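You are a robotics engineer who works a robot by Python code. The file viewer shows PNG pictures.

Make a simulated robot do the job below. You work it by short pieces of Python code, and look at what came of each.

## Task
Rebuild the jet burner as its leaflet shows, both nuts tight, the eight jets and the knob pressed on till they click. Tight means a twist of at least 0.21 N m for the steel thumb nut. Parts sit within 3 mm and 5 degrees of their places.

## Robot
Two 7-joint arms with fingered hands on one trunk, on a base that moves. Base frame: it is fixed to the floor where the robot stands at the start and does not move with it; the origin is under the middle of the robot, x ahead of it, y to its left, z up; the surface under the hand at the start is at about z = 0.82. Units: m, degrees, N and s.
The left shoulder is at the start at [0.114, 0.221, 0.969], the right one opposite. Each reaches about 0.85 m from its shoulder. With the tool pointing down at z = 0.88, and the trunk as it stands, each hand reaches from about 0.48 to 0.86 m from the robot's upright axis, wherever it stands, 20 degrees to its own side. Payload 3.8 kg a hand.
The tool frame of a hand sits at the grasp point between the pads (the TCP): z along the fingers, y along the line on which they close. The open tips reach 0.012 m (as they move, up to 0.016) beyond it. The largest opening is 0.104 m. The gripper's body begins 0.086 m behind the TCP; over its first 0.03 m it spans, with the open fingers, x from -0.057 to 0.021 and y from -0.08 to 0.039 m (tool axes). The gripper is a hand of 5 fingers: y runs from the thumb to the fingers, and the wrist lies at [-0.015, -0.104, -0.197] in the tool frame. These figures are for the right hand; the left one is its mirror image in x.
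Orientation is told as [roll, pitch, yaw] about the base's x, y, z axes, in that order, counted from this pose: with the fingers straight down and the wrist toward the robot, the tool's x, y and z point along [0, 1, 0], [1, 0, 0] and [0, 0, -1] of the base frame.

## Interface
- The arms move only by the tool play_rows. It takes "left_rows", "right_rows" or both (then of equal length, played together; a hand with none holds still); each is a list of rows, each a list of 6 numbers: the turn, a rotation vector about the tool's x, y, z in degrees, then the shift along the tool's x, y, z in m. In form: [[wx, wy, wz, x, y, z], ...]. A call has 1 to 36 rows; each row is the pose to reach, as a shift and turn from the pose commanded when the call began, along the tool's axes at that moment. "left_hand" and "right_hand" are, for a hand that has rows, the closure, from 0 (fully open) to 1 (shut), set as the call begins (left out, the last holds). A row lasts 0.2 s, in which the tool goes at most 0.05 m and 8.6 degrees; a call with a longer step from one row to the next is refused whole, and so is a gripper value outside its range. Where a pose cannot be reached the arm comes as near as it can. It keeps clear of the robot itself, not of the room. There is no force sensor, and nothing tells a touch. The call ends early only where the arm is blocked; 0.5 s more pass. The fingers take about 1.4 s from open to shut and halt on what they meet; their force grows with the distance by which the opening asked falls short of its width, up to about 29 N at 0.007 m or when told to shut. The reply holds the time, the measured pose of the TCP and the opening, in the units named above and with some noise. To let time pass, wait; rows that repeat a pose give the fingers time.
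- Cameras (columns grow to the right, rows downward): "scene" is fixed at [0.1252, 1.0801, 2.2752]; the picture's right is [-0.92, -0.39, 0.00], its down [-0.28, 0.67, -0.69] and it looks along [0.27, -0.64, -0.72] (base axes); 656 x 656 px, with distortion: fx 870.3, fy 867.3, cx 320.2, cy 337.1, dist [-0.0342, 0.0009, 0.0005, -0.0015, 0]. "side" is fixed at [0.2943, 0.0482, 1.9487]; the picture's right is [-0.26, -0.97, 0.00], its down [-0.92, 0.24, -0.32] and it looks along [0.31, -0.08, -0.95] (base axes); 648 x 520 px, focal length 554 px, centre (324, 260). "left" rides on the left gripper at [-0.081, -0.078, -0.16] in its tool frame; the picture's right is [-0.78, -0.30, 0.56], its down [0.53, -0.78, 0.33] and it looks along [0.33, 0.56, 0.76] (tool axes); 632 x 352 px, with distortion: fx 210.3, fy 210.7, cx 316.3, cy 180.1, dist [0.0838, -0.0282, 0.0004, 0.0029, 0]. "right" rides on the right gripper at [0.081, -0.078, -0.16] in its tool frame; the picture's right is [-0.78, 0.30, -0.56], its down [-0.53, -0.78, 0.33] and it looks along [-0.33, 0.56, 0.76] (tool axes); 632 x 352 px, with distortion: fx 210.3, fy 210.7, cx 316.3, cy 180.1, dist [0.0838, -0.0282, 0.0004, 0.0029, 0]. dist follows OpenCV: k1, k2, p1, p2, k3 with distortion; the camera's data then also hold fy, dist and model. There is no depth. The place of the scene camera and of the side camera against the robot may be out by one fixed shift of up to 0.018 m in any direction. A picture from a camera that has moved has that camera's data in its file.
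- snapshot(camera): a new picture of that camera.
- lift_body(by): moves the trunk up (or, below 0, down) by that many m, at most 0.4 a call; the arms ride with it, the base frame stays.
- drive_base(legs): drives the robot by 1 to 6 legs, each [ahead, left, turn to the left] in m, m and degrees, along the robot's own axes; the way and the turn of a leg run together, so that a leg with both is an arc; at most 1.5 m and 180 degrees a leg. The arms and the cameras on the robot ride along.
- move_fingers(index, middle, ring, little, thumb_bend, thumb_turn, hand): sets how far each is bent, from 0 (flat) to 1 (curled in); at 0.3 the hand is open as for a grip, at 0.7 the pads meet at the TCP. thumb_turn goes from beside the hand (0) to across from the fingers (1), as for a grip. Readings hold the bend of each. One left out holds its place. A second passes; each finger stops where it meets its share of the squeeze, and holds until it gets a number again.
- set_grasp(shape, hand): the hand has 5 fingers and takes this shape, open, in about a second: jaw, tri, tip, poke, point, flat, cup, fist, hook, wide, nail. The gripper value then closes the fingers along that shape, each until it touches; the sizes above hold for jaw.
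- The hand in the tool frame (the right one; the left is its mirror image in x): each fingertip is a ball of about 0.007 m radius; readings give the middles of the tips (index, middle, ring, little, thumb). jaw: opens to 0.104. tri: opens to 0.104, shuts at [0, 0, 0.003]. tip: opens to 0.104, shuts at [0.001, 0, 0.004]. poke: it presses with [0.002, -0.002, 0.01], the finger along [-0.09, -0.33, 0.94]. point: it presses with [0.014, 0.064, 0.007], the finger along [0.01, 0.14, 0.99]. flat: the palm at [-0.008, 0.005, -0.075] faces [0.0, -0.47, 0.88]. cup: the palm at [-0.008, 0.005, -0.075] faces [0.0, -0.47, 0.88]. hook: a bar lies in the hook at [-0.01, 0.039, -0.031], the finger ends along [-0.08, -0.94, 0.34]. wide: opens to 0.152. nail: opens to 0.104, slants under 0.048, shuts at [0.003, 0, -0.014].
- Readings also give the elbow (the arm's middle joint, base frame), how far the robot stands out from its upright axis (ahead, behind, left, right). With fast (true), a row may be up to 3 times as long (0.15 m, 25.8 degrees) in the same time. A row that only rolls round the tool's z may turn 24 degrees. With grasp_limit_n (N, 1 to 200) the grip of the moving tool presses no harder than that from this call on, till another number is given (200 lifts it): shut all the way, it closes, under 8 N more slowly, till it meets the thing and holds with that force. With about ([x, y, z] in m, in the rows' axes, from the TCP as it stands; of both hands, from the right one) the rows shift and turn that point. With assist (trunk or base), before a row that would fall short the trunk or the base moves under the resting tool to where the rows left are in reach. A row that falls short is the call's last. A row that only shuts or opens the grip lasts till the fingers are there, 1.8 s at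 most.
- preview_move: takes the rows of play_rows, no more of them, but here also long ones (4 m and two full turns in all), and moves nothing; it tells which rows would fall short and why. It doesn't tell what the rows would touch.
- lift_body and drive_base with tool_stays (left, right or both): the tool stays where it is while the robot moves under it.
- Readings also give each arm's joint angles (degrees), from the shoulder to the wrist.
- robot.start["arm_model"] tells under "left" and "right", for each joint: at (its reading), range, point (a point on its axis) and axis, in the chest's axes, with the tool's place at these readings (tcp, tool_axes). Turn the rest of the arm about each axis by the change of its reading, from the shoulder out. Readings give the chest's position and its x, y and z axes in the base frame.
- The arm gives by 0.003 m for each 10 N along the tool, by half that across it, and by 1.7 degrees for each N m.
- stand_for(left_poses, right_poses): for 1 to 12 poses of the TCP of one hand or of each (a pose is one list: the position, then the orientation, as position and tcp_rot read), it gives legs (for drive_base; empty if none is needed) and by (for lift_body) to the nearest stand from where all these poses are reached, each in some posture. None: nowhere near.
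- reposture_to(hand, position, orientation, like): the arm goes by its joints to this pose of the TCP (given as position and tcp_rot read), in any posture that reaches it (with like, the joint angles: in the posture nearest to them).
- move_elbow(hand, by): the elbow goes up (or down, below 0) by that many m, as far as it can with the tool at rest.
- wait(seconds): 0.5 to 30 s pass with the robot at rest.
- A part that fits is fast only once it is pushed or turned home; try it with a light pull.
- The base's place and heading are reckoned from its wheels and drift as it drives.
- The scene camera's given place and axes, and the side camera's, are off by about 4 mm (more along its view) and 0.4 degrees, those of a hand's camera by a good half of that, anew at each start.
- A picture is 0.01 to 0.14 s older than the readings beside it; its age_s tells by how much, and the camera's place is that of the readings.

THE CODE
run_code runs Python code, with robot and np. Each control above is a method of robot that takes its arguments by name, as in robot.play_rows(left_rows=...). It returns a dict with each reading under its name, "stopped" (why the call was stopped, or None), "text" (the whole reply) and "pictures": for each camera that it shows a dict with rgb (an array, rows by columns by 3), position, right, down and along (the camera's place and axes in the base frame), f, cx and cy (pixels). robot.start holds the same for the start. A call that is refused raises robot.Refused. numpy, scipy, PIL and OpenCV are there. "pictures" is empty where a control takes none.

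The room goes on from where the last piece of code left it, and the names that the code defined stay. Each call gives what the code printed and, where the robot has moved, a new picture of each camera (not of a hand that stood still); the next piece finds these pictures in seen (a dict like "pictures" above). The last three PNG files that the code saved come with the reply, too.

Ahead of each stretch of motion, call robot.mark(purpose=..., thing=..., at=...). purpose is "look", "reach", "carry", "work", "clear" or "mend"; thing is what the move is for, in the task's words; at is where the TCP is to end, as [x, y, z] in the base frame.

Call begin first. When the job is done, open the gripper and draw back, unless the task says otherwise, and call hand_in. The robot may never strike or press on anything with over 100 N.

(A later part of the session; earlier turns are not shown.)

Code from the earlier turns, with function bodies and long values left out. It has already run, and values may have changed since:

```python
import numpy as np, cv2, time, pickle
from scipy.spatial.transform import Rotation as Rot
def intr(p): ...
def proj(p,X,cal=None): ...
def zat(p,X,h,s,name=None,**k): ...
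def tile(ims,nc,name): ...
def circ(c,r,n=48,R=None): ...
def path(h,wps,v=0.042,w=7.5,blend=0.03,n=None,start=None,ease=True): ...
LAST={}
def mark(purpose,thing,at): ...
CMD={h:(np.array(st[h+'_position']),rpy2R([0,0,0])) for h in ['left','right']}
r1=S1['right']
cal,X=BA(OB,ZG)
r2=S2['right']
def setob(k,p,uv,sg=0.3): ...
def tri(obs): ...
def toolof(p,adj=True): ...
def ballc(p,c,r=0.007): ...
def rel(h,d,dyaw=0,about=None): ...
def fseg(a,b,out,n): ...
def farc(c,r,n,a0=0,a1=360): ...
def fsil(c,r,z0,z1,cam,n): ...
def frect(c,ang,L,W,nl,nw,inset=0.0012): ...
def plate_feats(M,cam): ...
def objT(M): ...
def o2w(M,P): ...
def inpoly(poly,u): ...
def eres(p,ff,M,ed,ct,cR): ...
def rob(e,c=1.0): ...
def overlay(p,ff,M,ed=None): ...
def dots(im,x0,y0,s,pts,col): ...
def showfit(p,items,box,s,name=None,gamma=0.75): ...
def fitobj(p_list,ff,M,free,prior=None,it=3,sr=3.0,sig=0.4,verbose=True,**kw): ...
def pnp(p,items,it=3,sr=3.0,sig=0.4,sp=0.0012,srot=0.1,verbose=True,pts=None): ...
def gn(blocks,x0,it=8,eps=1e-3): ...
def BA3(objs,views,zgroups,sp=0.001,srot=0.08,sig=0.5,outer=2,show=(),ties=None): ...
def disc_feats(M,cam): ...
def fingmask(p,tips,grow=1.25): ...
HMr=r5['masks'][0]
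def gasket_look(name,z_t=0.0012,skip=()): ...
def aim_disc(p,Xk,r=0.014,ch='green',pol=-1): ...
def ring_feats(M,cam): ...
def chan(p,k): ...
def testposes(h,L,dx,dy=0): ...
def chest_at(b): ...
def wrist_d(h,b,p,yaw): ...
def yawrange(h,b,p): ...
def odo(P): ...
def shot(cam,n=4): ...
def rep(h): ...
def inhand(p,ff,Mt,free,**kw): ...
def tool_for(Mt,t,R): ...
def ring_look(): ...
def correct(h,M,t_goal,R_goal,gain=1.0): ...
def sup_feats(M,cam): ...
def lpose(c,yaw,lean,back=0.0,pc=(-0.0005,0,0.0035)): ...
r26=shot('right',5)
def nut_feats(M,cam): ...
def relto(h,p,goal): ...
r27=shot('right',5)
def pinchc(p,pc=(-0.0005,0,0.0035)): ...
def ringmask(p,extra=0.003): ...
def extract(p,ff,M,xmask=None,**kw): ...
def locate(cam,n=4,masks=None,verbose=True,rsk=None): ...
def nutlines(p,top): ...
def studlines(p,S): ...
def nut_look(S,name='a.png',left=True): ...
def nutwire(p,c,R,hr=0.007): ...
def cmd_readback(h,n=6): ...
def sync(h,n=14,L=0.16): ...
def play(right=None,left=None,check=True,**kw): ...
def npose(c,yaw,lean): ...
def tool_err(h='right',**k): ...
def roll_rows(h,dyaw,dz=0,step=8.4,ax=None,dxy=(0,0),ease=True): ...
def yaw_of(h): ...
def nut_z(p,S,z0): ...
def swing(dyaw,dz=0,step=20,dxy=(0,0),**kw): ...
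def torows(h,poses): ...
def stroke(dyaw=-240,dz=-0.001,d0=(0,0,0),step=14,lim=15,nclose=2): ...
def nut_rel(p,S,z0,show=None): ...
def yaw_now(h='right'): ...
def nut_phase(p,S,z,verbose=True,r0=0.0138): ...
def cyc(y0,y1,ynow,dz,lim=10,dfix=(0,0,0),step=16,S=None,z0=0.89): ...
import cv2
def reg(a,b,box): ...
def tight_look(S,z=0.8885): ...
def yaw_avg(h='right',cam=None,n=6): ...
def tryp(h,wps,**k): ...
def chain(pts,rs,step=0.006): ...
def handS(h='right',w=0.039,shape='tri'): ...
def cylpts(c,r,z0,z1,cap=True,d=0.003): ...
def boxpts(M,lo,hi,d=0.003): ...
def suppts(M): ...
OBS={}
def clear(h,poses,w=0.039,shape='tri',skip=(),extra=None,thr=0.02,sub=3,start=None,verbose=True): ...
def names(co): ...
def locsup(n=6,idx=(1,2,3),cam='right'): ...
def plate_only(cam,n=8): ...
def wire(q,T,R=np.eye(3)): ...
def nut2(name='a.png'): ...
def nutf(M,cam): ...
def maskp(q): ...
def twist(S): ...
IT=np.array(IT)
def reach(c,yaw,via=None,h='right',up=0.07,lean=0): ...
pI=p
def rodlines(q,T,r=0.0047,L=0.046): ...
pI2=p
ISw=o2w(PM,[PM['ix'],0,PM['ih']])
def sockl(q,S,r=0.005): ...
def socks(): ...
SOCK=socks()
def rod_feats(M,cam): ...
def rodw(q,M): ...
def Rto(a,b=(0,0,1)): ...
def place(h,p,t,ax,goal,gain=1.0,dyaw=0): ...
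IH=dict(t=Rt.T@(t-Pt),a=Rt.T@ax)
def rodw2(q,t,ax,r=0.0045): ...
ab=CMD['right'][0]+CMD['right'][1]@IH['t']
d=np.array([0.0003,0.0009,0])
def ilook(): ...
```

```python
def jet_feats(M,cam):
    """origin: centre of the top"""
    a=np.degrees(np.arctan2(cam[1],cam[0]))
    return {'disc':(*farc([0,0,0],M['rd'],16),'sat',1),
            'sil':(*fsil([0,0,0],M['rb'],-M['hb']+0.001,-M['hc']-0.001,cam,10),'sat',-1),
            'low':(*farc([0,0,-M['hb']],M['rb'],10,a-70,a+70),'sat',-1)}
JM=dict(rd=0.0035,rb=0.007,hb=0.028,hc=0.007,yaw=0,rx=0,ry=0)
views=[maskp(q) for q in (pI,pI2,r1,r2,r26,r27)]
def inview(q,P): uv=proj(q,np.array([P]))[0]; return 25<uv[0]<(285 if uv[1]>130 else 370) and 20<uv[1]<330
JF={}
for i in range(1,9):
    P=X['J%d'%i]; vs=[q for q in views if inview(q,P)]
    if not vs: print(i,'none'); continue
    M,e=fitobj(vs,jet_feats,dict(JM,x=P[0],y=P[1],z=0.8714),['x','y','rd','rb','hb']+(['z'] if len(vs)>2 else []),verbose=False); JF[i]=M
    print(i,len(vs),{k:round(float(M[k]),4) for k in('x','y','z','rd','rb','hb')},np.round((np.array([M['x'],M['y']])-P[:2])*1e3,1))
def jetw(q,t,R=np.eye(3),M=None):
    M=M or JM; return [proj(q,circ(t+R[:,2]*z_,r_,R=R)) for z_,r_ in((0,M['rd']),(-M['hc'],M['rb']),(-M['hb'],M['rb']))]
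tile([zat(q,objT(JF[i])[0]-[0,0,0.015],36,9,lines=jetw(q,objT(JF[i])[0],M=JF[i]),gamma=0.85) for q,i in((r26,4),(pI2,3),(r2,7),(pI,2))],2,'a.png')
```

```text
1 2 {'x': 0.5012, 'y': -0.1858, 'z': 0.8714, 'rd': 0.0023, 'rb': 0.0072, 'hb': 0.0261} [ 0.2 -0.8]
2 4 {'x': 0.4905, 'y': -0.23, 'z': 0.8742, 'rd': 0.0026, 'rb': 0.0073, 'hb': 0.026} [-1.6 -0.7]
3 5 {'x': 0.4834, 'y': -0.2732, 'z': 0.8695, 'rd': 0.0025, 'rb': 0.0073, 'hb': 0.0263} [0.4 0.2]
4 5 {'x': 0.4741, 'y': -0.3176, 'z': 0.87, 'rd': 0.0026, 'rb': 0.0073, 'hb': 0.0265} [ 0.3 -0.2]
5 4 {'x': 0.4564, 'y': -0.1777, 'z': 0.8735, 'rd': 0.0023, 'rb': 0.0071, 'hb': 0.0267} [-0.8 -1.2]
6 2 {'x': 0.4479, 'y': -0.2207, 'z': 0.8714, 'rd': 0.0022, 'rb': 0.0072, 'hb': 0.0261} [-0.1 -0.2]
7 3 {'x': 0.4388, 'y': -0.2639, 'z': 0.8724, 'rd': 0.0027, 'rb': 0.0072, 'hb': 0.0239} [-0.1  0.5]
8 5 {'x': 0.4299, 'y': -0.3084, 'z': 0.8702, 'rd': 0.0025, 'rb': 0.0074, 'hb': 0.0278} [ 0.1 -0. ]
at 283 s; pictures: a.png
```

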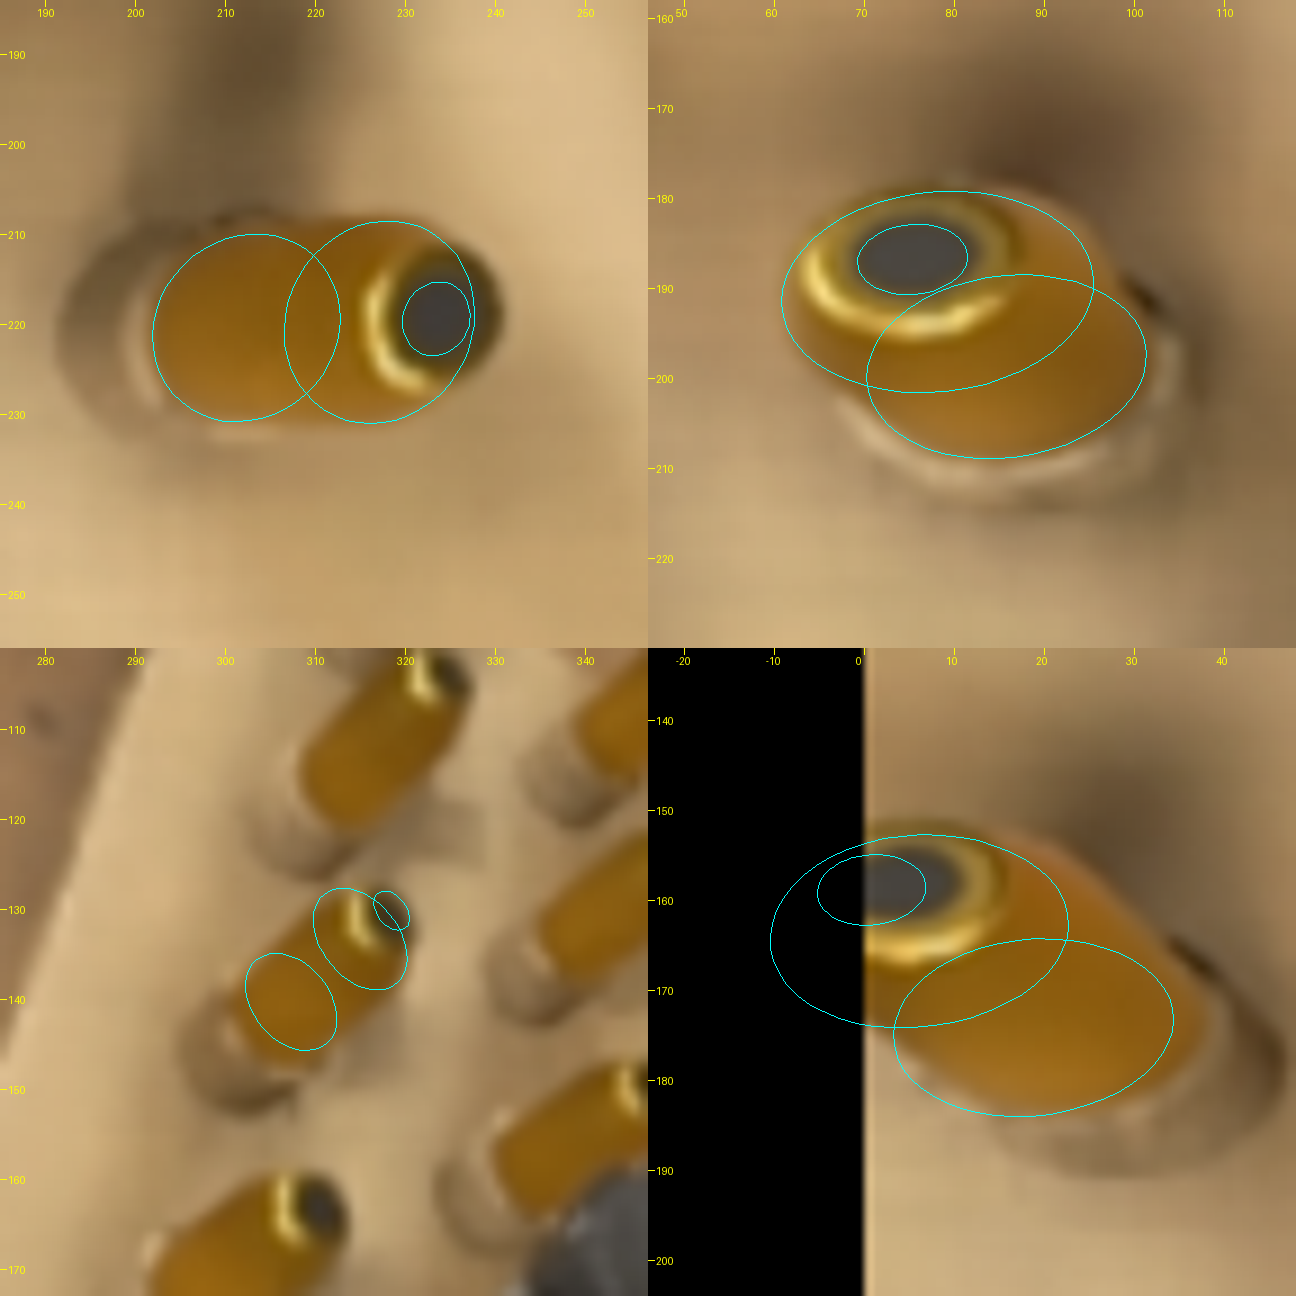

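```python
JM.update(rd=0.0026,rb=0.0074,hb=0.0265,hc=0.007)
OBS['I']=np.vstack([cylpts(ISw,0.005,0.86,0.900),cylpts(ISw,0.0015,0.90,0.912)]); OBS['Ih']=cylpts(IT,0.012,0.832,0.854)
OBS['socks']=np.vstack([cylpts(s,0.0095,0.8725,0.886) for s in SOCK])
PCJ=np.array([-0.0008,0.0015,0.0035]); JZ=0.8560; YJ=33.3
JP={i:np.array([X['J%d'%i][0],X['J%d'%i][1],0.8707]) for i in range(1,9)}
mark('clear','igniter',CMD['right'][0]+[0,0,0.04])
g=rel('right',(0,0,0.003)); play([g,g],rh=0.76,quiet=True)
p=locate('right',verbose=False); l=locate('left',n=8,verbose=False); tt=np.array([ISw[0],ISw[1],0.8318])
tile([zat(q,tt+[0,0,0.05],36,10,lines=rodw2(q,tt,np.array([0,0,1.]))[1:]+sockl(q,ISw),gamma=0.7) for q in(p,l)],2,'b.png')
EJ=np.array([-0.0015,-0.0015,-0.0005])
def to_jet(i,first=()):
    c=np.array([JP[i][0],JP[i][1],JZ])-EJ; P=CMD['right'][0]
    mark('reach','jet',lpose(c,YJ,0,0,PCJ)[0])
    a=P+[0,0,0.045]; b=c+[0,0,0.05]; m=a*0.35+b*0.65; m[2]=0.935
    wps=[(a,CMD['right'][1]),lpose(m,YJ,0,0,PCJ),lpose(b,YJ,0,0,PCJ),lpose(c,YJ,0,0,PCJ)]
    pp=path('right',wps,blend=0.02); clear('right',pp,w=0.028,thr=0.012); return pp
pp=to_jet(1); print(len(pp)); play(pp,rh=0.72)
p=locsup(idx=(0,1,2,3)); print(pinchc(p,PCJ))
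M,e=fitobj([maskp(p)],jet_feats,dict(JM,x=JP[1][0],y=JP[1][1],z=JP[1][2]),['x','y']); t=objT(M)[0]; print((t-pinchc(p,PCJ))*1e3)
zat(p,t-[0,0,0.015],36,12,'a.png',lines=jetw(p,t),gamma=0.85)
```

```text
clear: socks 6mm row1 index, J1 7mm row12 thumb, I 7mm row1 thumb
12
right t 287.3 pos [ 0.4992 -0.184   0.86  ] err mm [-1.6 -0.4  0. ] rot [0.2, -0.1, 33.7] cmd [ 0.   0.  33.3] w 0.0305 q [133.1, 114.7, -89.0, 134.2, 106.2, -74.7, -12.1] stopped None
pnp right [ 0.2   0.53 -1.22] [-0.    0.02 -0.01] n 26 med 0.11
[ 0.5014 -0.1858  0.854 ]
{'x': (0.5019, 0.0002), 'y': (-0.1854, 0.0001)} n 47 med 0.43
[ 0.4662  0.4437 16.6562]
at 287 s; pictures: scene, right, side, b.png, a.png
```

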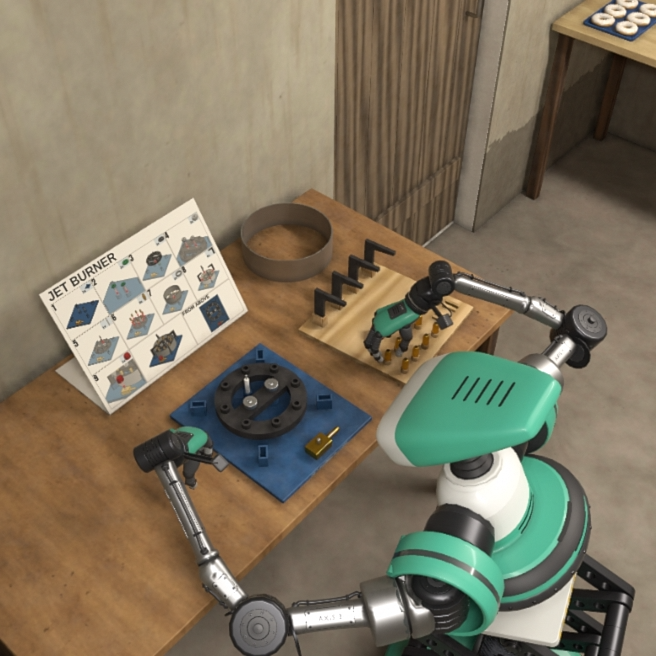

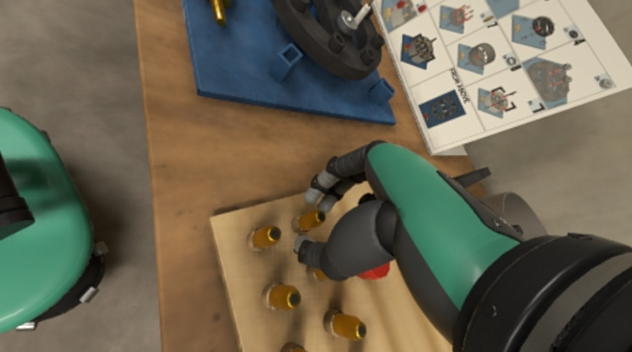

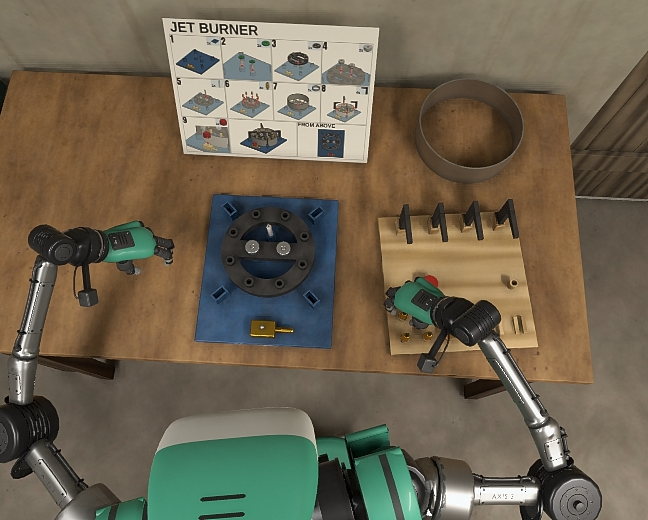

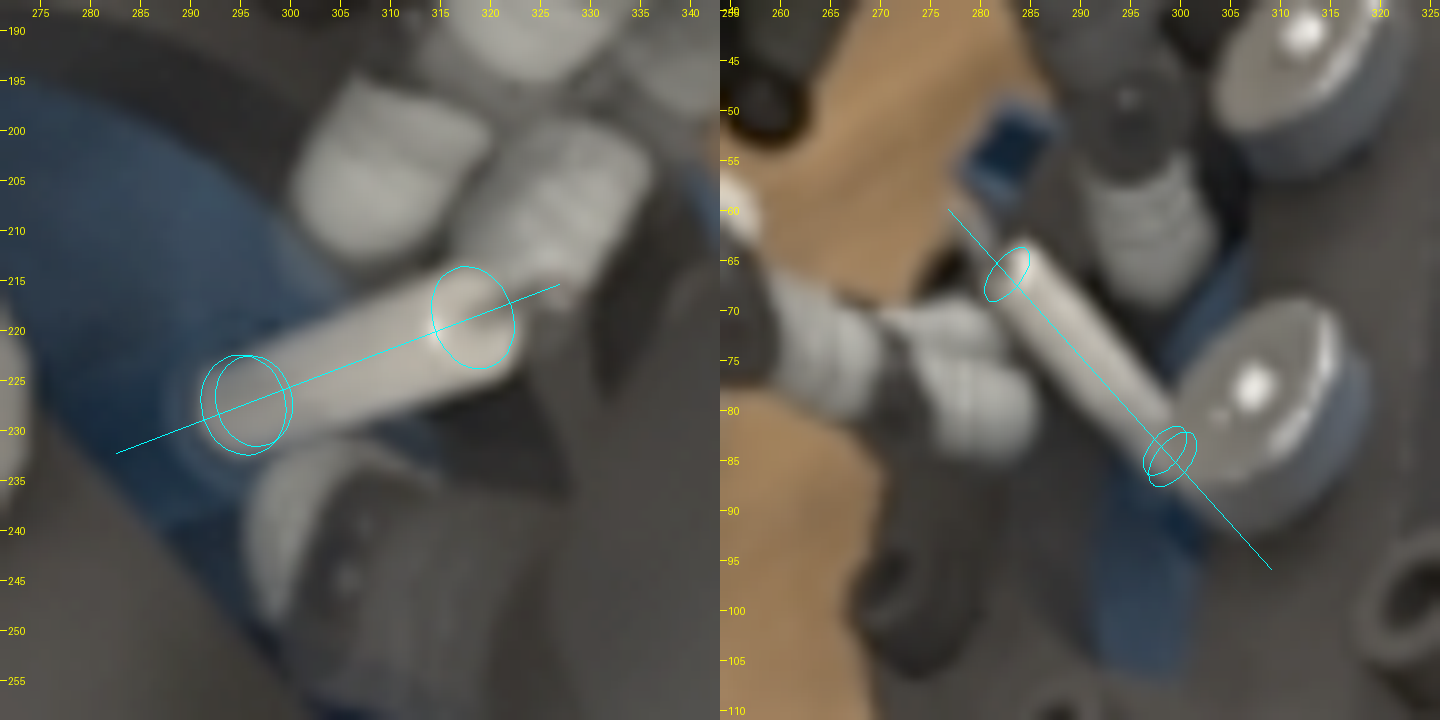

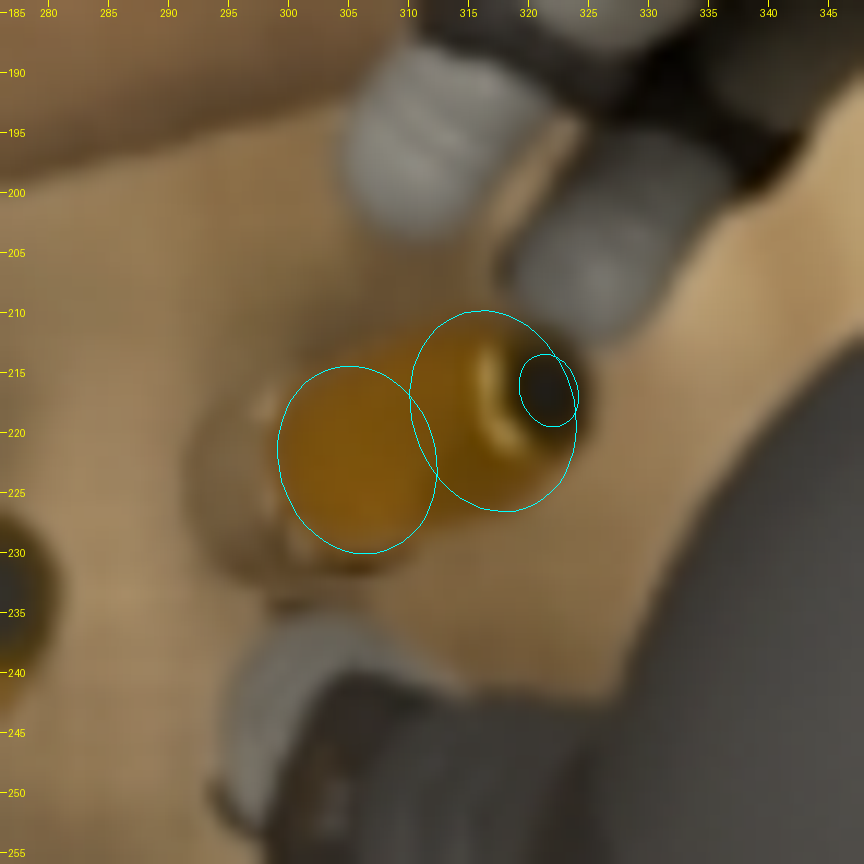

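```python
JETX=np.array([[-0.0008,0.0015,0.0035+z_,r_] for z_,r_ in((-0.008,0.007),(0,0.0075),(0.006,0.0075),(0.014,0.005),(0.019,0.005))])
ES=np.array([-0.0022,-0.0006,-0.0008])
def to_socket(i,k,yaw=YJ,hov=0.008):
    S=SOCK[k]; mark('carry','jet',[S[0],S[1],S[2]+0.015])
    c=S+[0,0,hov+0.012+0.012]-ES; P=CMD['right'][0]
    up=[rel('right',(0,0,d)) for d in(0.004,0.014)]
    a=P+[0,0,0.062]; b=np.array([c[0],c[1],0.952]); m=a*0.55+b*0.45; m[2]=0.948
    wps=[(a,CMD['right'][1]),lpose(m,(yaw+YJ)/2,0,0,PCJ),lpose(b,yaw,0,0,PCJ),lpose(c,yaw,0,0,PCJ)]
    pp=up+path('right',wps,start=up[-1],blend=0.02); clear('right',pp,w=0.012,extra=JETX,thr=0.012,skip=['J%d'%i]); return pp
g=rel('right',(0.0004,0.0004,0.0012)); play([g]*3,rh=1.0,grasp_limit_n=20)
q=shot('right',4); print(LAST['right_fingertips'])
OBS.pop('J1'); pp=to_socket(1,7); print(len(pp)); play(pp); print(LAST['right_fingertips'])
p=locate('right',n=6); l=locate('left',n=8); Pt,Rt=toolof(p); t=pinchc(p,PCJ)+[0,0,0.0155]; print((Pt-CMD['right'][0])*1e3,t)
def jetw(q,t,R=np.eye(3),M=None):
    M=M or JM; return [proj(q,circ(t+R[:,2]*z_,r_,R=R)) for z_,r_ in((0,M['rd']),(-M['hc'],M['rb']),(-M['hb'],M['rb']),(-0.0387,0.0045))]
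tile([zat(q_,t-[0,0,0.022],30,11,lines=(jetw(q_,t)+sockl(q_,SOCK[7]) if k else None),gamma=0.7) for k in(1,0) for q_ in(p,l)],2,'a.png')
```

```text
right t 288.3 pos [ 0.501  -0.1848  0.8609] err mm [-0.2 -1.5 -0.3] rot [0.2, -0.1, 33.7] cmd [ 0.   0.  33.3] w 0.0099 q [133.1, 114.4, -88.9, 134.1, 106.2, -74.7, -11.9] stopped None
[[0.0092, 0.0099, 0.0042], [-0.0091, 0.0105, 0.0036], [-0.0249, -0.0068, -0.0553], [-0.0356, -0.0089, -0.0606], [-0.0001, -0.0161, 0.0034]]
clear: table 3mm row1 load, socks 9mm row14 load
14
right t 291.6 pos [ 0.7625 -0.0009  0.9219] err mm [ 0.7  2.7 -0.8] rot [0.2, 0.0, 33.7] cmd [ 0.   0.  33.3] w 0.0062 q [129.1, 47.8, -89.9, 86.9, 96.9, -66.9, 7.5] stopped None
[[0.0079, 0.0075, 0.0039], [-0.0098, 0.0093, 0.0037], [-0.0252, -0.005, -0.0662], [-0.0372, -0.0047, -0.0714], [0.001, -0.013, 0.0024]]
pnp right [ 0.81 -0.26  0.32] [-0.03 -0.04  0.03] n 255 med 0.1
pnp left [-0.41 -1.67 -0.29] [ 0.03 -0.06 -0.03] n 237 med 0.18
[-1.6739  1.492  -1.6167] [ 0.7619 -0.0019  0.9331]
at 292 s; pictures: scene, right, side, a.png
```

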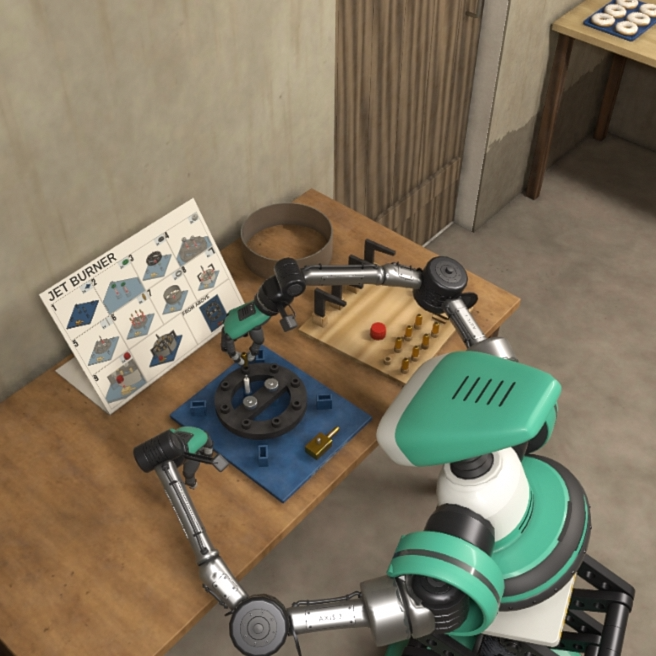

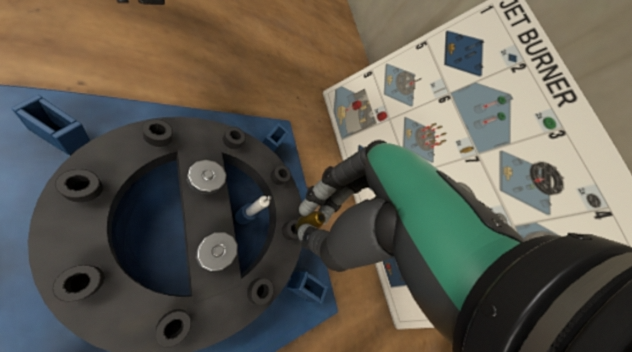

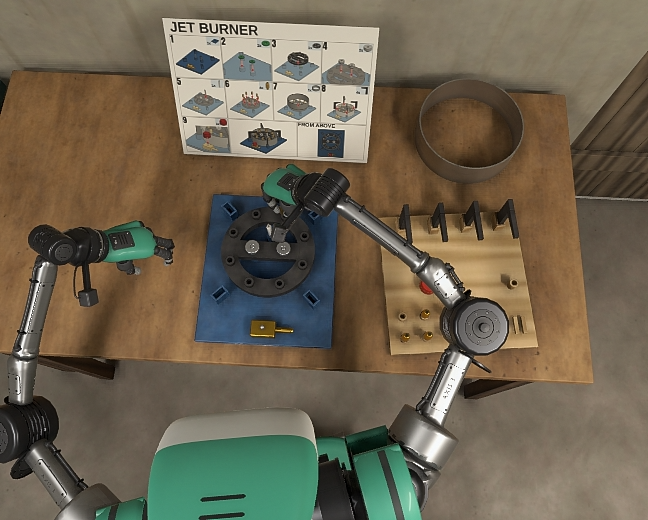

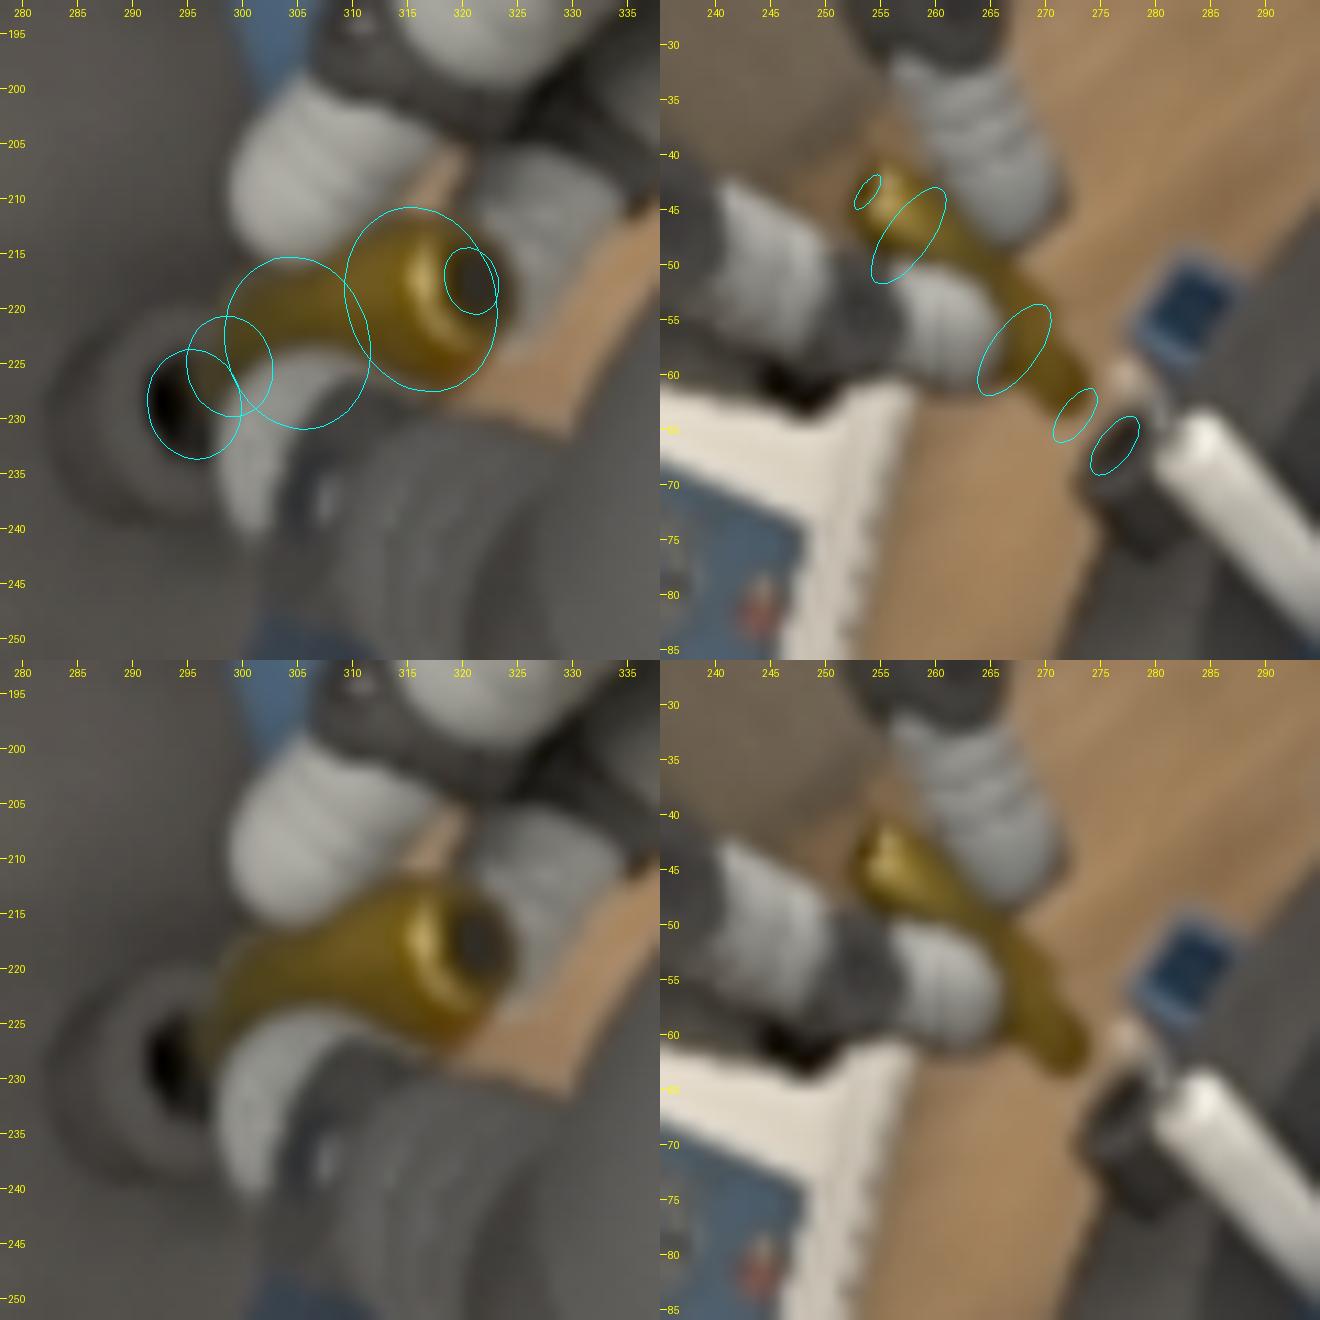

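```python
print(p.keys(), type(p['ch']), list(p['ch'].keys()), p['ch']['gray'].shape if 'gray' in p['ch'] else None, np.shape(HMr))
print(p['rgb'][222,304],p['rgb'][226,297],p['rgb'][228,289],l['rgb'][60,271],l['rgb'][65,268],l['rgb'][55,262])
```

```text
dict_keys(['position', 'right', 'down', 'along', 'f', 'cx', 'cy', 'fy', 'dist', 'model', 'age_s', 'rgb', 'f32', 'cam', 'masks', 'adj', 'ch', 'eds']) <class 'dict'> ['blue', 'gray', 'satabs'] (352, 632) (12, 2)
[49 37 12] [40 33 18] [50 47 44] [62 43  8] [138 102  65] [130 128 120]
at 292 s; pictures: none, as the robot has not moved
```

```python
JM.update(rs=0.0047,L=0.0375,rt=0.0052)
def jet2(M,cam):
    a=np.degrees(np.arctan2(cam[1],cam[0])); 
    P0_,T0,N0=fsil([0,0,0],1.0,0,1,np.array([cam[0],cam[1],0])*1e3,3); u=np.linspace(0.2,0.8,3); n=N0/np.linalg.norm(N0,axis=1)[:,None]
    uu=np.r_[u,u]; Pc=n*(M['rt']+(M['rb']-M['rt'])*uu)[:,None]+np.c_[0*uu,0*uu,-M['hc']*uu]; Tc=n*(M['rb']-M['rt'])+[0,0,-M['hc']]; Tc/=np.linalg.norm(Tc,axis=1)[:,None]
    el=np.degrees(np.arctan2(cam[2],np.hypot(cam[0],cam[1])))
    F={'sil':(*fsil([0,0,0],M['rb'],-M['hb']+0.0005,-M['hc'],cam,14),'B',1),
       'topfar':(*farc([0,0,-0.0005],M['rt'],8,a+115,a+245),'B',1),
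       'shank':(*fsil([0,0,0],M['rs'],-M['L']+0.001,-M['hb']-(0.003 if el<35 else 0.007),cam,6),'B',1),
       'end':(*farc([0,0,-M['L']],M['rs']-0.0004,8,a-65,a+65),'B',1)}
    if el>40: F['disc']=(*farc([0,0,0],M['rd'],16),'sat',1)
    else: F['cone']=(Pc,Tc,n,'B',1)
    return F
def fingers_mask(q,Pt,Rt,h='right',r=0.0083,which=(0,1,4)):
    F=np.array(LAST[h+'_fingertips'])+[-0.0009 if h=='right' else 0.0009,0,0]; out=[]
    for i in which:
        d=np.array([0.0015,0.010,-0.012]) if i<4 else np.array([0,-0.010,-0.012])
        pts=np.vstack([ballc(q,Pt+Rt@(F[i]+d*s),r+0.001*s) for s in(0,1,2)]).astype(np.float32); out.append(cv2.convexHull(pts)[:,0,:])
    return out
def jet_fit(p,l,t0=None,R0_=None,free=('x','y','z','rx','ry'),name='a.png',S=None,verbose=False,skipR=()):
    Pt,Rt=toolof(p); t0=Pt+Rt@(PCJ+[0,0,-0.0155]) if t0 is None else t0
    e=[0,0] if R0_ is None else Rot.from_matrix(R0_).as_euler('xyz',degrees=True)
    vs=[]
    for q in (p,l):
        if q is None: continue
        v=dict(q); v['masks']=fingers_mask(q,Pt,Rt,which=(0,4) if q is p else (0,1,4)); v.pop('ch',None); vs.append(v)
    M,eds=fitobj(vs,jet2,dict(JM,x=t0[0],y=t0[1],z=t0[2],rx=e[0],ry=e[1]),list(free),sr=1.8,verbose=verbose)
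    t,R=objT(M); tip=t-R[:,2]*M['L']
    if name:
        ims=[]
        for v,ed in zip(vs,eds):
            L_=[proj(v,circ(t+R[:,2]*z_,r_,R=R)) for z_,r_ in((0,M['rd']),(-M['hb'],M['rb']),(-M['L'],M['rs']))]+(sockl(v,S) if S is not None else [])
            ims.append(zat(v,t-[0,0,0.022],26,12,lines=L_+([np.vstack([m,m[:1]]) for m in v['masks']] if verbose else []),gamma=0.7))
        tile(ims,2,name)
    return M,t,R,tip,eds,vs
M,t,R,tip,eds,vs=jet_fit(p,l,free=('x','y','z','rx','ry','rs','L','rb','rt','rd'),S=SOCK[7],verbose=True); print(t,R[:,2],(tip-SOCK[7])*1e3)
print(type(eds[0]),{k:np.shape(v) for k,v in eds[0].items()} if isinstance(eds[0],dict) else '')
```

```text
{'x': (0.7611, 0.0002), 'y': (-0.0021, 0.0001), 'z': (0.9341, 0.0003), 'rx': (0.9638, 0.594), 'ry': (1.7973, 0.5536), 'rs': (0.0045, 0.0002), 'L': (0.0377, 0.0004), 'rb': (0.0069, 0.0003), 'rt': (0.0049, 0.0002), 'rd': (0.0016, 0.0001)} n 86 med 0.14
[ 0.7611 -0.0021  0.9341] [ 0.0314 -0.0168  0.9994] [-1.4293  2.5239 10.0468]
Traceback (most recent call last):
  File "code135", line 38, in <module>
    print(type(eds[0]),{k:np.shape(v) for k,v in eds[0].items()} if isinstance(eds[0],dict) else '')
                          ~~~~~~~~^^^
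ValueError: setting an array element with a sequence. The requested array has an inhomogeneous shape after 1 dimensions. The detected shape was (3,) + inhomogeneous part.
at 292 s; pictures: a.png
```

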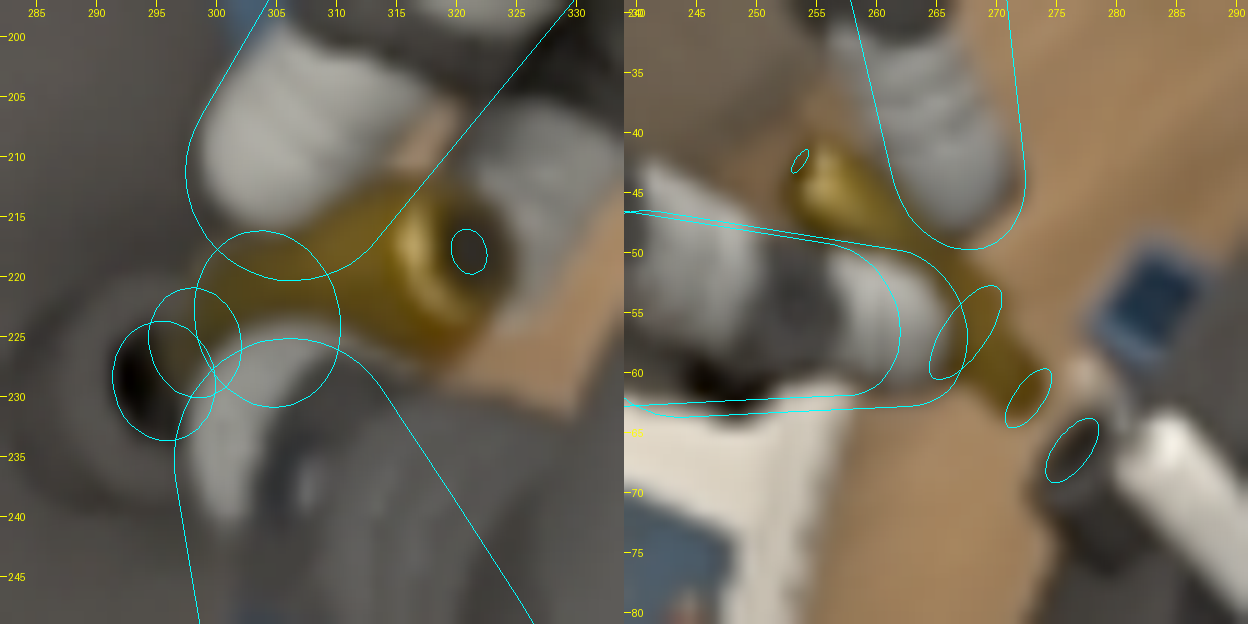

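```python
JM.update(rs=0.0045,L=0.0378,rb=0.0071,rt=0.0049,rd=0.0018)
Pt,Rt=toolof(p); JH=dict(t=Rt.T@(t-Pt),R=Rt.T@R); print(JH['t'])
g=place('right',p,tip,R[:,2],SOCK[7]+[0,0,0.0025],gain=0.95)
play([(g[0]+[0,0,0.003],g[1]),g])
def jlook(k,name='a.png',left=True,free=('x','y','z','rx','ry')):
    p=locate('right',n=6,verbose=False); l=locate('left',n=8,verbose=False) if left else None; Pt,Rt=toolof(p)
    t0=Pt+Rt@JH['t']; R0_=Rt@JH['R']
    M,t,R,tip,eds,vs=jet_fit(p,l,t0,R0_,S=SOCK[k],name=name,free=free)
    print('tip-socket',np.round((tip-SOCK[k])*1e3,1),'by hand',np.round((t0-R0_[:,2]*JM['L']-SOCK[k])*1e3,1),'axis',np.round(np.degrees(R[:2,2]),1),'err',np.round((Pt-CMD['right'][0])*1e3,1),'top z %.4f'%t[2],'w',LAST['right_width'])
    return p,l,t,R,tip
p,l,t,R,tip=jlook(7)
```

```text
[-0.0005  0.0007 -0.013 ]
right t 292.4 pos [ 0.7614 -0.004   0.9145] err mm [-1.   1.6 -1. ] rot [-1.8, -1.0, 33.8] cmd [-1.8 -1.  33.3] w 0.0066 q [128.8, 49.3, -90.5, 89.6, 94.4, -65.3, 8.3] stopped None
tip-socket [-2.2  1.   2.1] by hand [-0.8 -1.4  2.8] axis [ 2.5 -4.2] err [-2.5  0.1 -1.6] top z 0.9261 w 0.0066
at 292 s; pictures: scene, right, side, a.png
```

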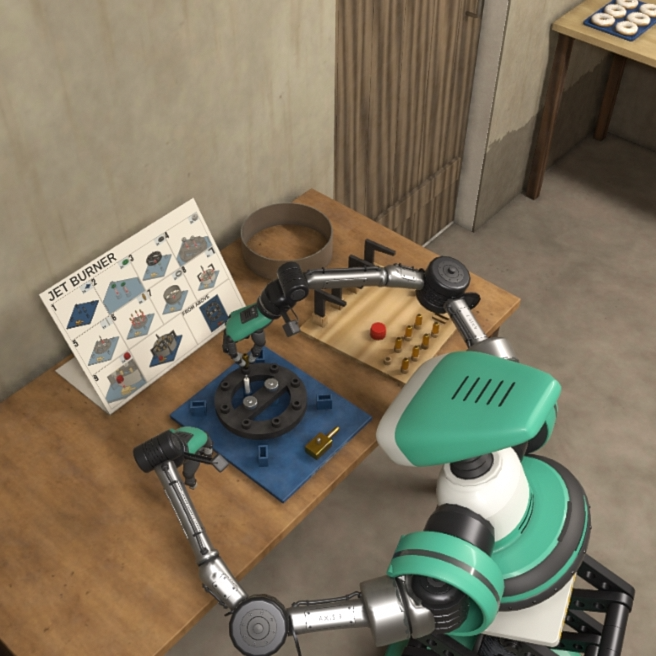

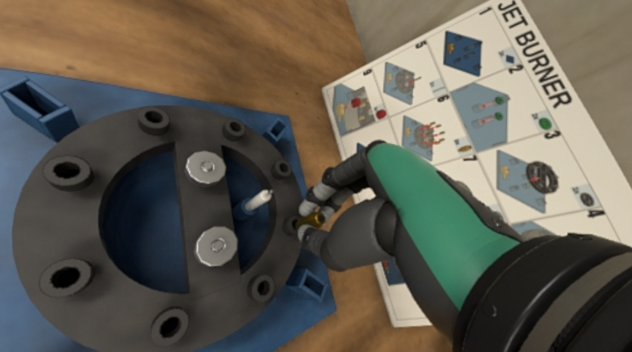

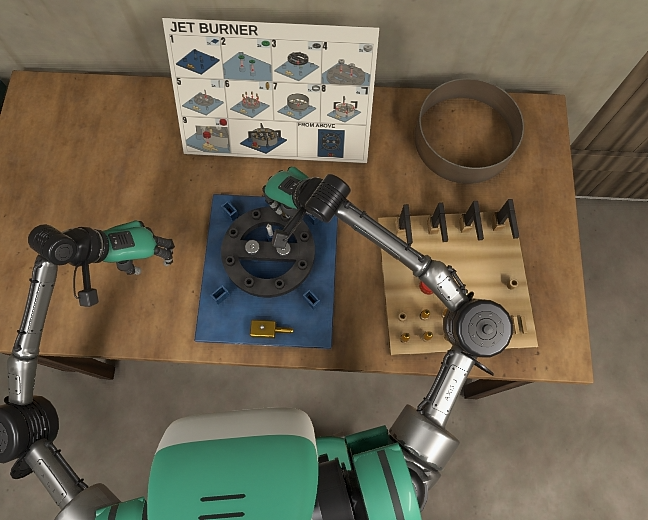

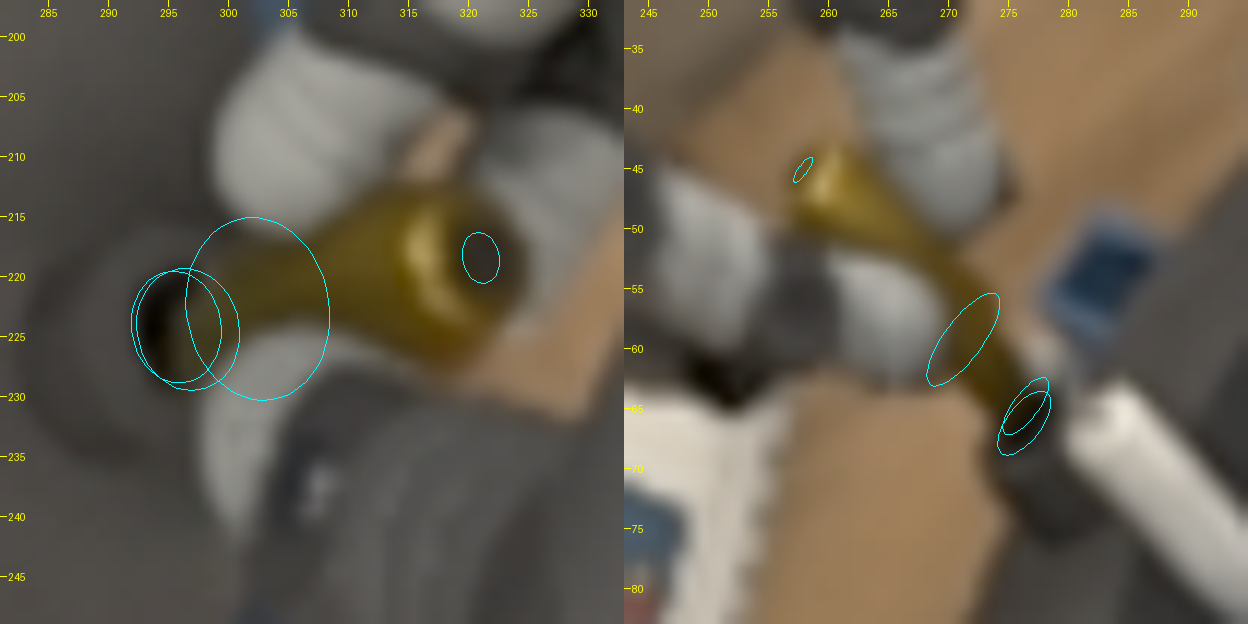

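```python
def jlook(k,name='a.png',left=True):
    p=locate('right',n=6,verbose=False); Pt,Rt=toolof(p); t=Pt+Rt@JH['t']; R=Rt@JH['R']; tip=t-R[:,2]*JM['L']
    # where the top really is, seen from the hand
    v=dict(p); v['masks']=fingers_mask(p,Pt,Rt,which=(0,4)); v.pop('ch',None); e=Rot.from_matrix(R).as_euler('xyz',degrees=True)
    M,_=fitobj([v],jet2,dict(JM,x=t[0],y=t[1],z=t[2],rx=e[0],ry=e[1]),['x','y'],sr=2.2,verbose=False,only=['disc','topfar'])
    du=proj(p,np.array([objT(M)[0]]))[0]-proj(p,np.array([t]))[0]
    print('tip-socket',np.round((tip-SOCK[k])*1e3,1),'axis',np.round(np.degrees(R[:2,2]),1),'err',np.round((Pt-CMD['right'][0])*1e3,1),'top z %.4f'%t[2],'top slip px',np.round(du,1),'w',LAST['right_width'])
    ims=[]; l=None
    if left: l=locate('left',n=8,verbose=False)
    if name:
        for q in (p,l):
            if q is not None: ims.append(zat(q,t-[0,0,0.022],26,12,lines=[proj(q,circ(t+R[:,2]*z_,r_,R=R)) for z_,r_ in((0,JM['rt']),(-JM['hb'],JM['rb']))]+sockl(q,SOCK[k],0.0095),gamma=0.7))
        tile(ims,2,name)
    return p,l,t,R,tip
mark('work','jet',SOCK[7]+[0,0,0.015])
ab=CMD['right'][0]+CMD['right'][1]@JH['t']; d=np.array([0.0007,0.0015,0])
play([rel('right',d+[0,0,dz],dy,about=ab) for dz,dy in((-0.0005,0),(-0.002,-2),(-0.0035,-5),(-0.005,-8),(-0.0068,-11))])
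p,l,t,R,tip=jlook(7)
```

```text
right t 293.9 pos [ 0.7625 -0.002   0.9093] err mm [-0.6  2.   0.6] rot [-1.4, -0.9, 22.8] cmd [-1.8 -1.  22.3] w 0.006 q [130.3, 48.7, -93.5, 92.6, 87.1, -65.5, 23.7] stopped None
tip-socket [ 0.4  0.4 -3.4] axis [0.1 0. ] err [-1.9  0.3 -1. ] top z 0.9208 top slip px [0.3 1. ] w 0.006
at 294 s; pictures: scene, right, side, a.png
```

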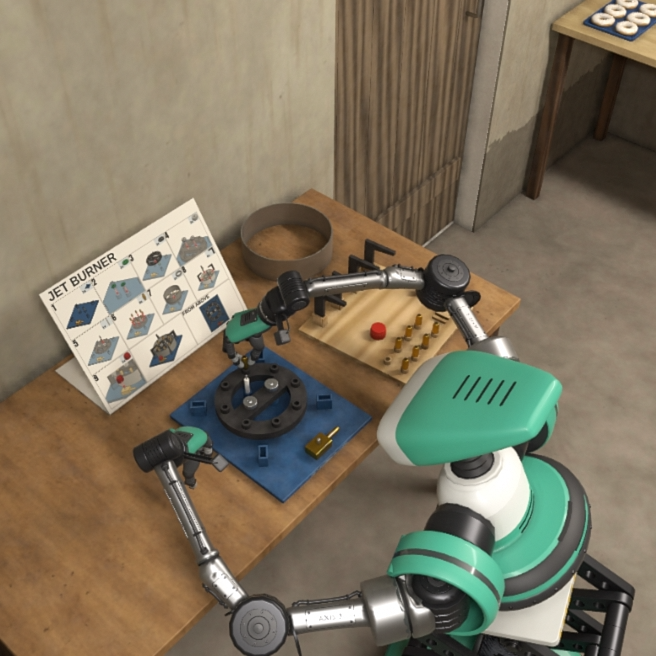

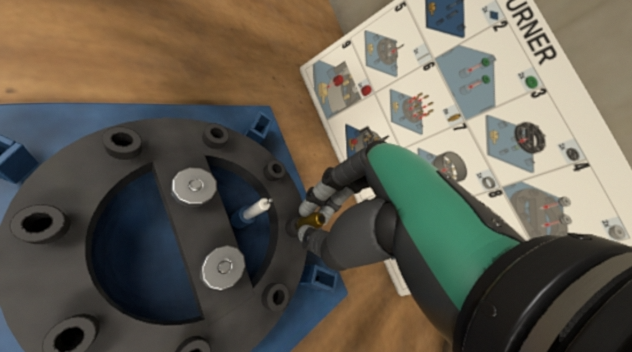

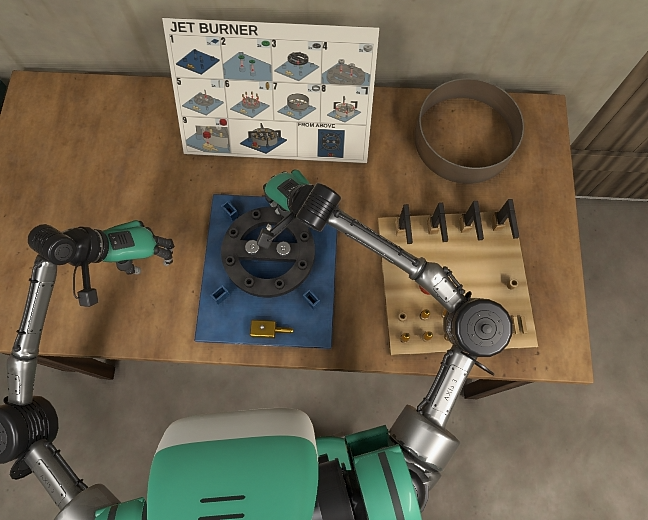

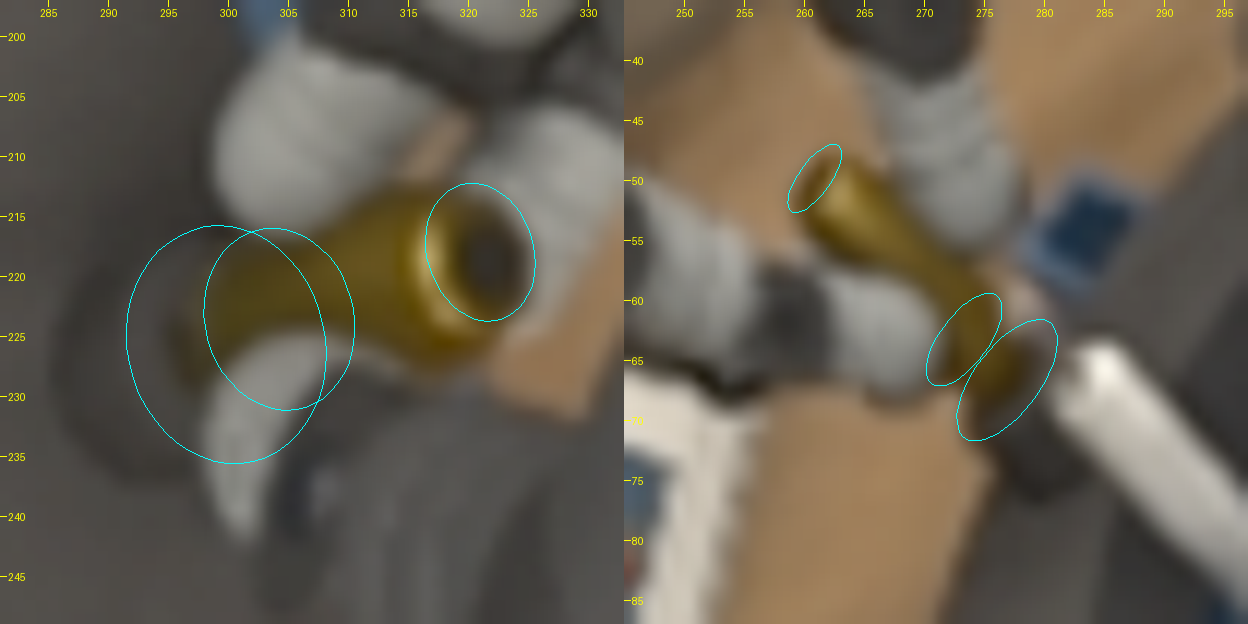

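```python
play([rel('right',(-0.0002,-0.0002,-dz)) for dz in(0.003,0.006,0.008)],rh=1.0,grasp_limit_n=200,quiet=True)
p,l,t,R,tip=jlook(7,'b.png')
play([rel('right',(0,0,-dz)) for dz in(0.002,0.0035)],quiet=True)
p,l,t,R,tip=jlook(7)
```

```text
tip-socket [ -0.9   0.9 -10.6] axis [0.  0.1] err [-3.   1.  -0.2] top z 0.9136 top slip px [ 1.3 -0.2] w 0.0072
tip-socket [  0.1  -2.3 -10.8] axis [-0.3  0.2] err [-2.2 -2.1  3.2] top z 0.9135 top slip px [-1.3 -2.3] w 0.004
at 296 s; pictures: scene, right, side, b.png, a.png
```

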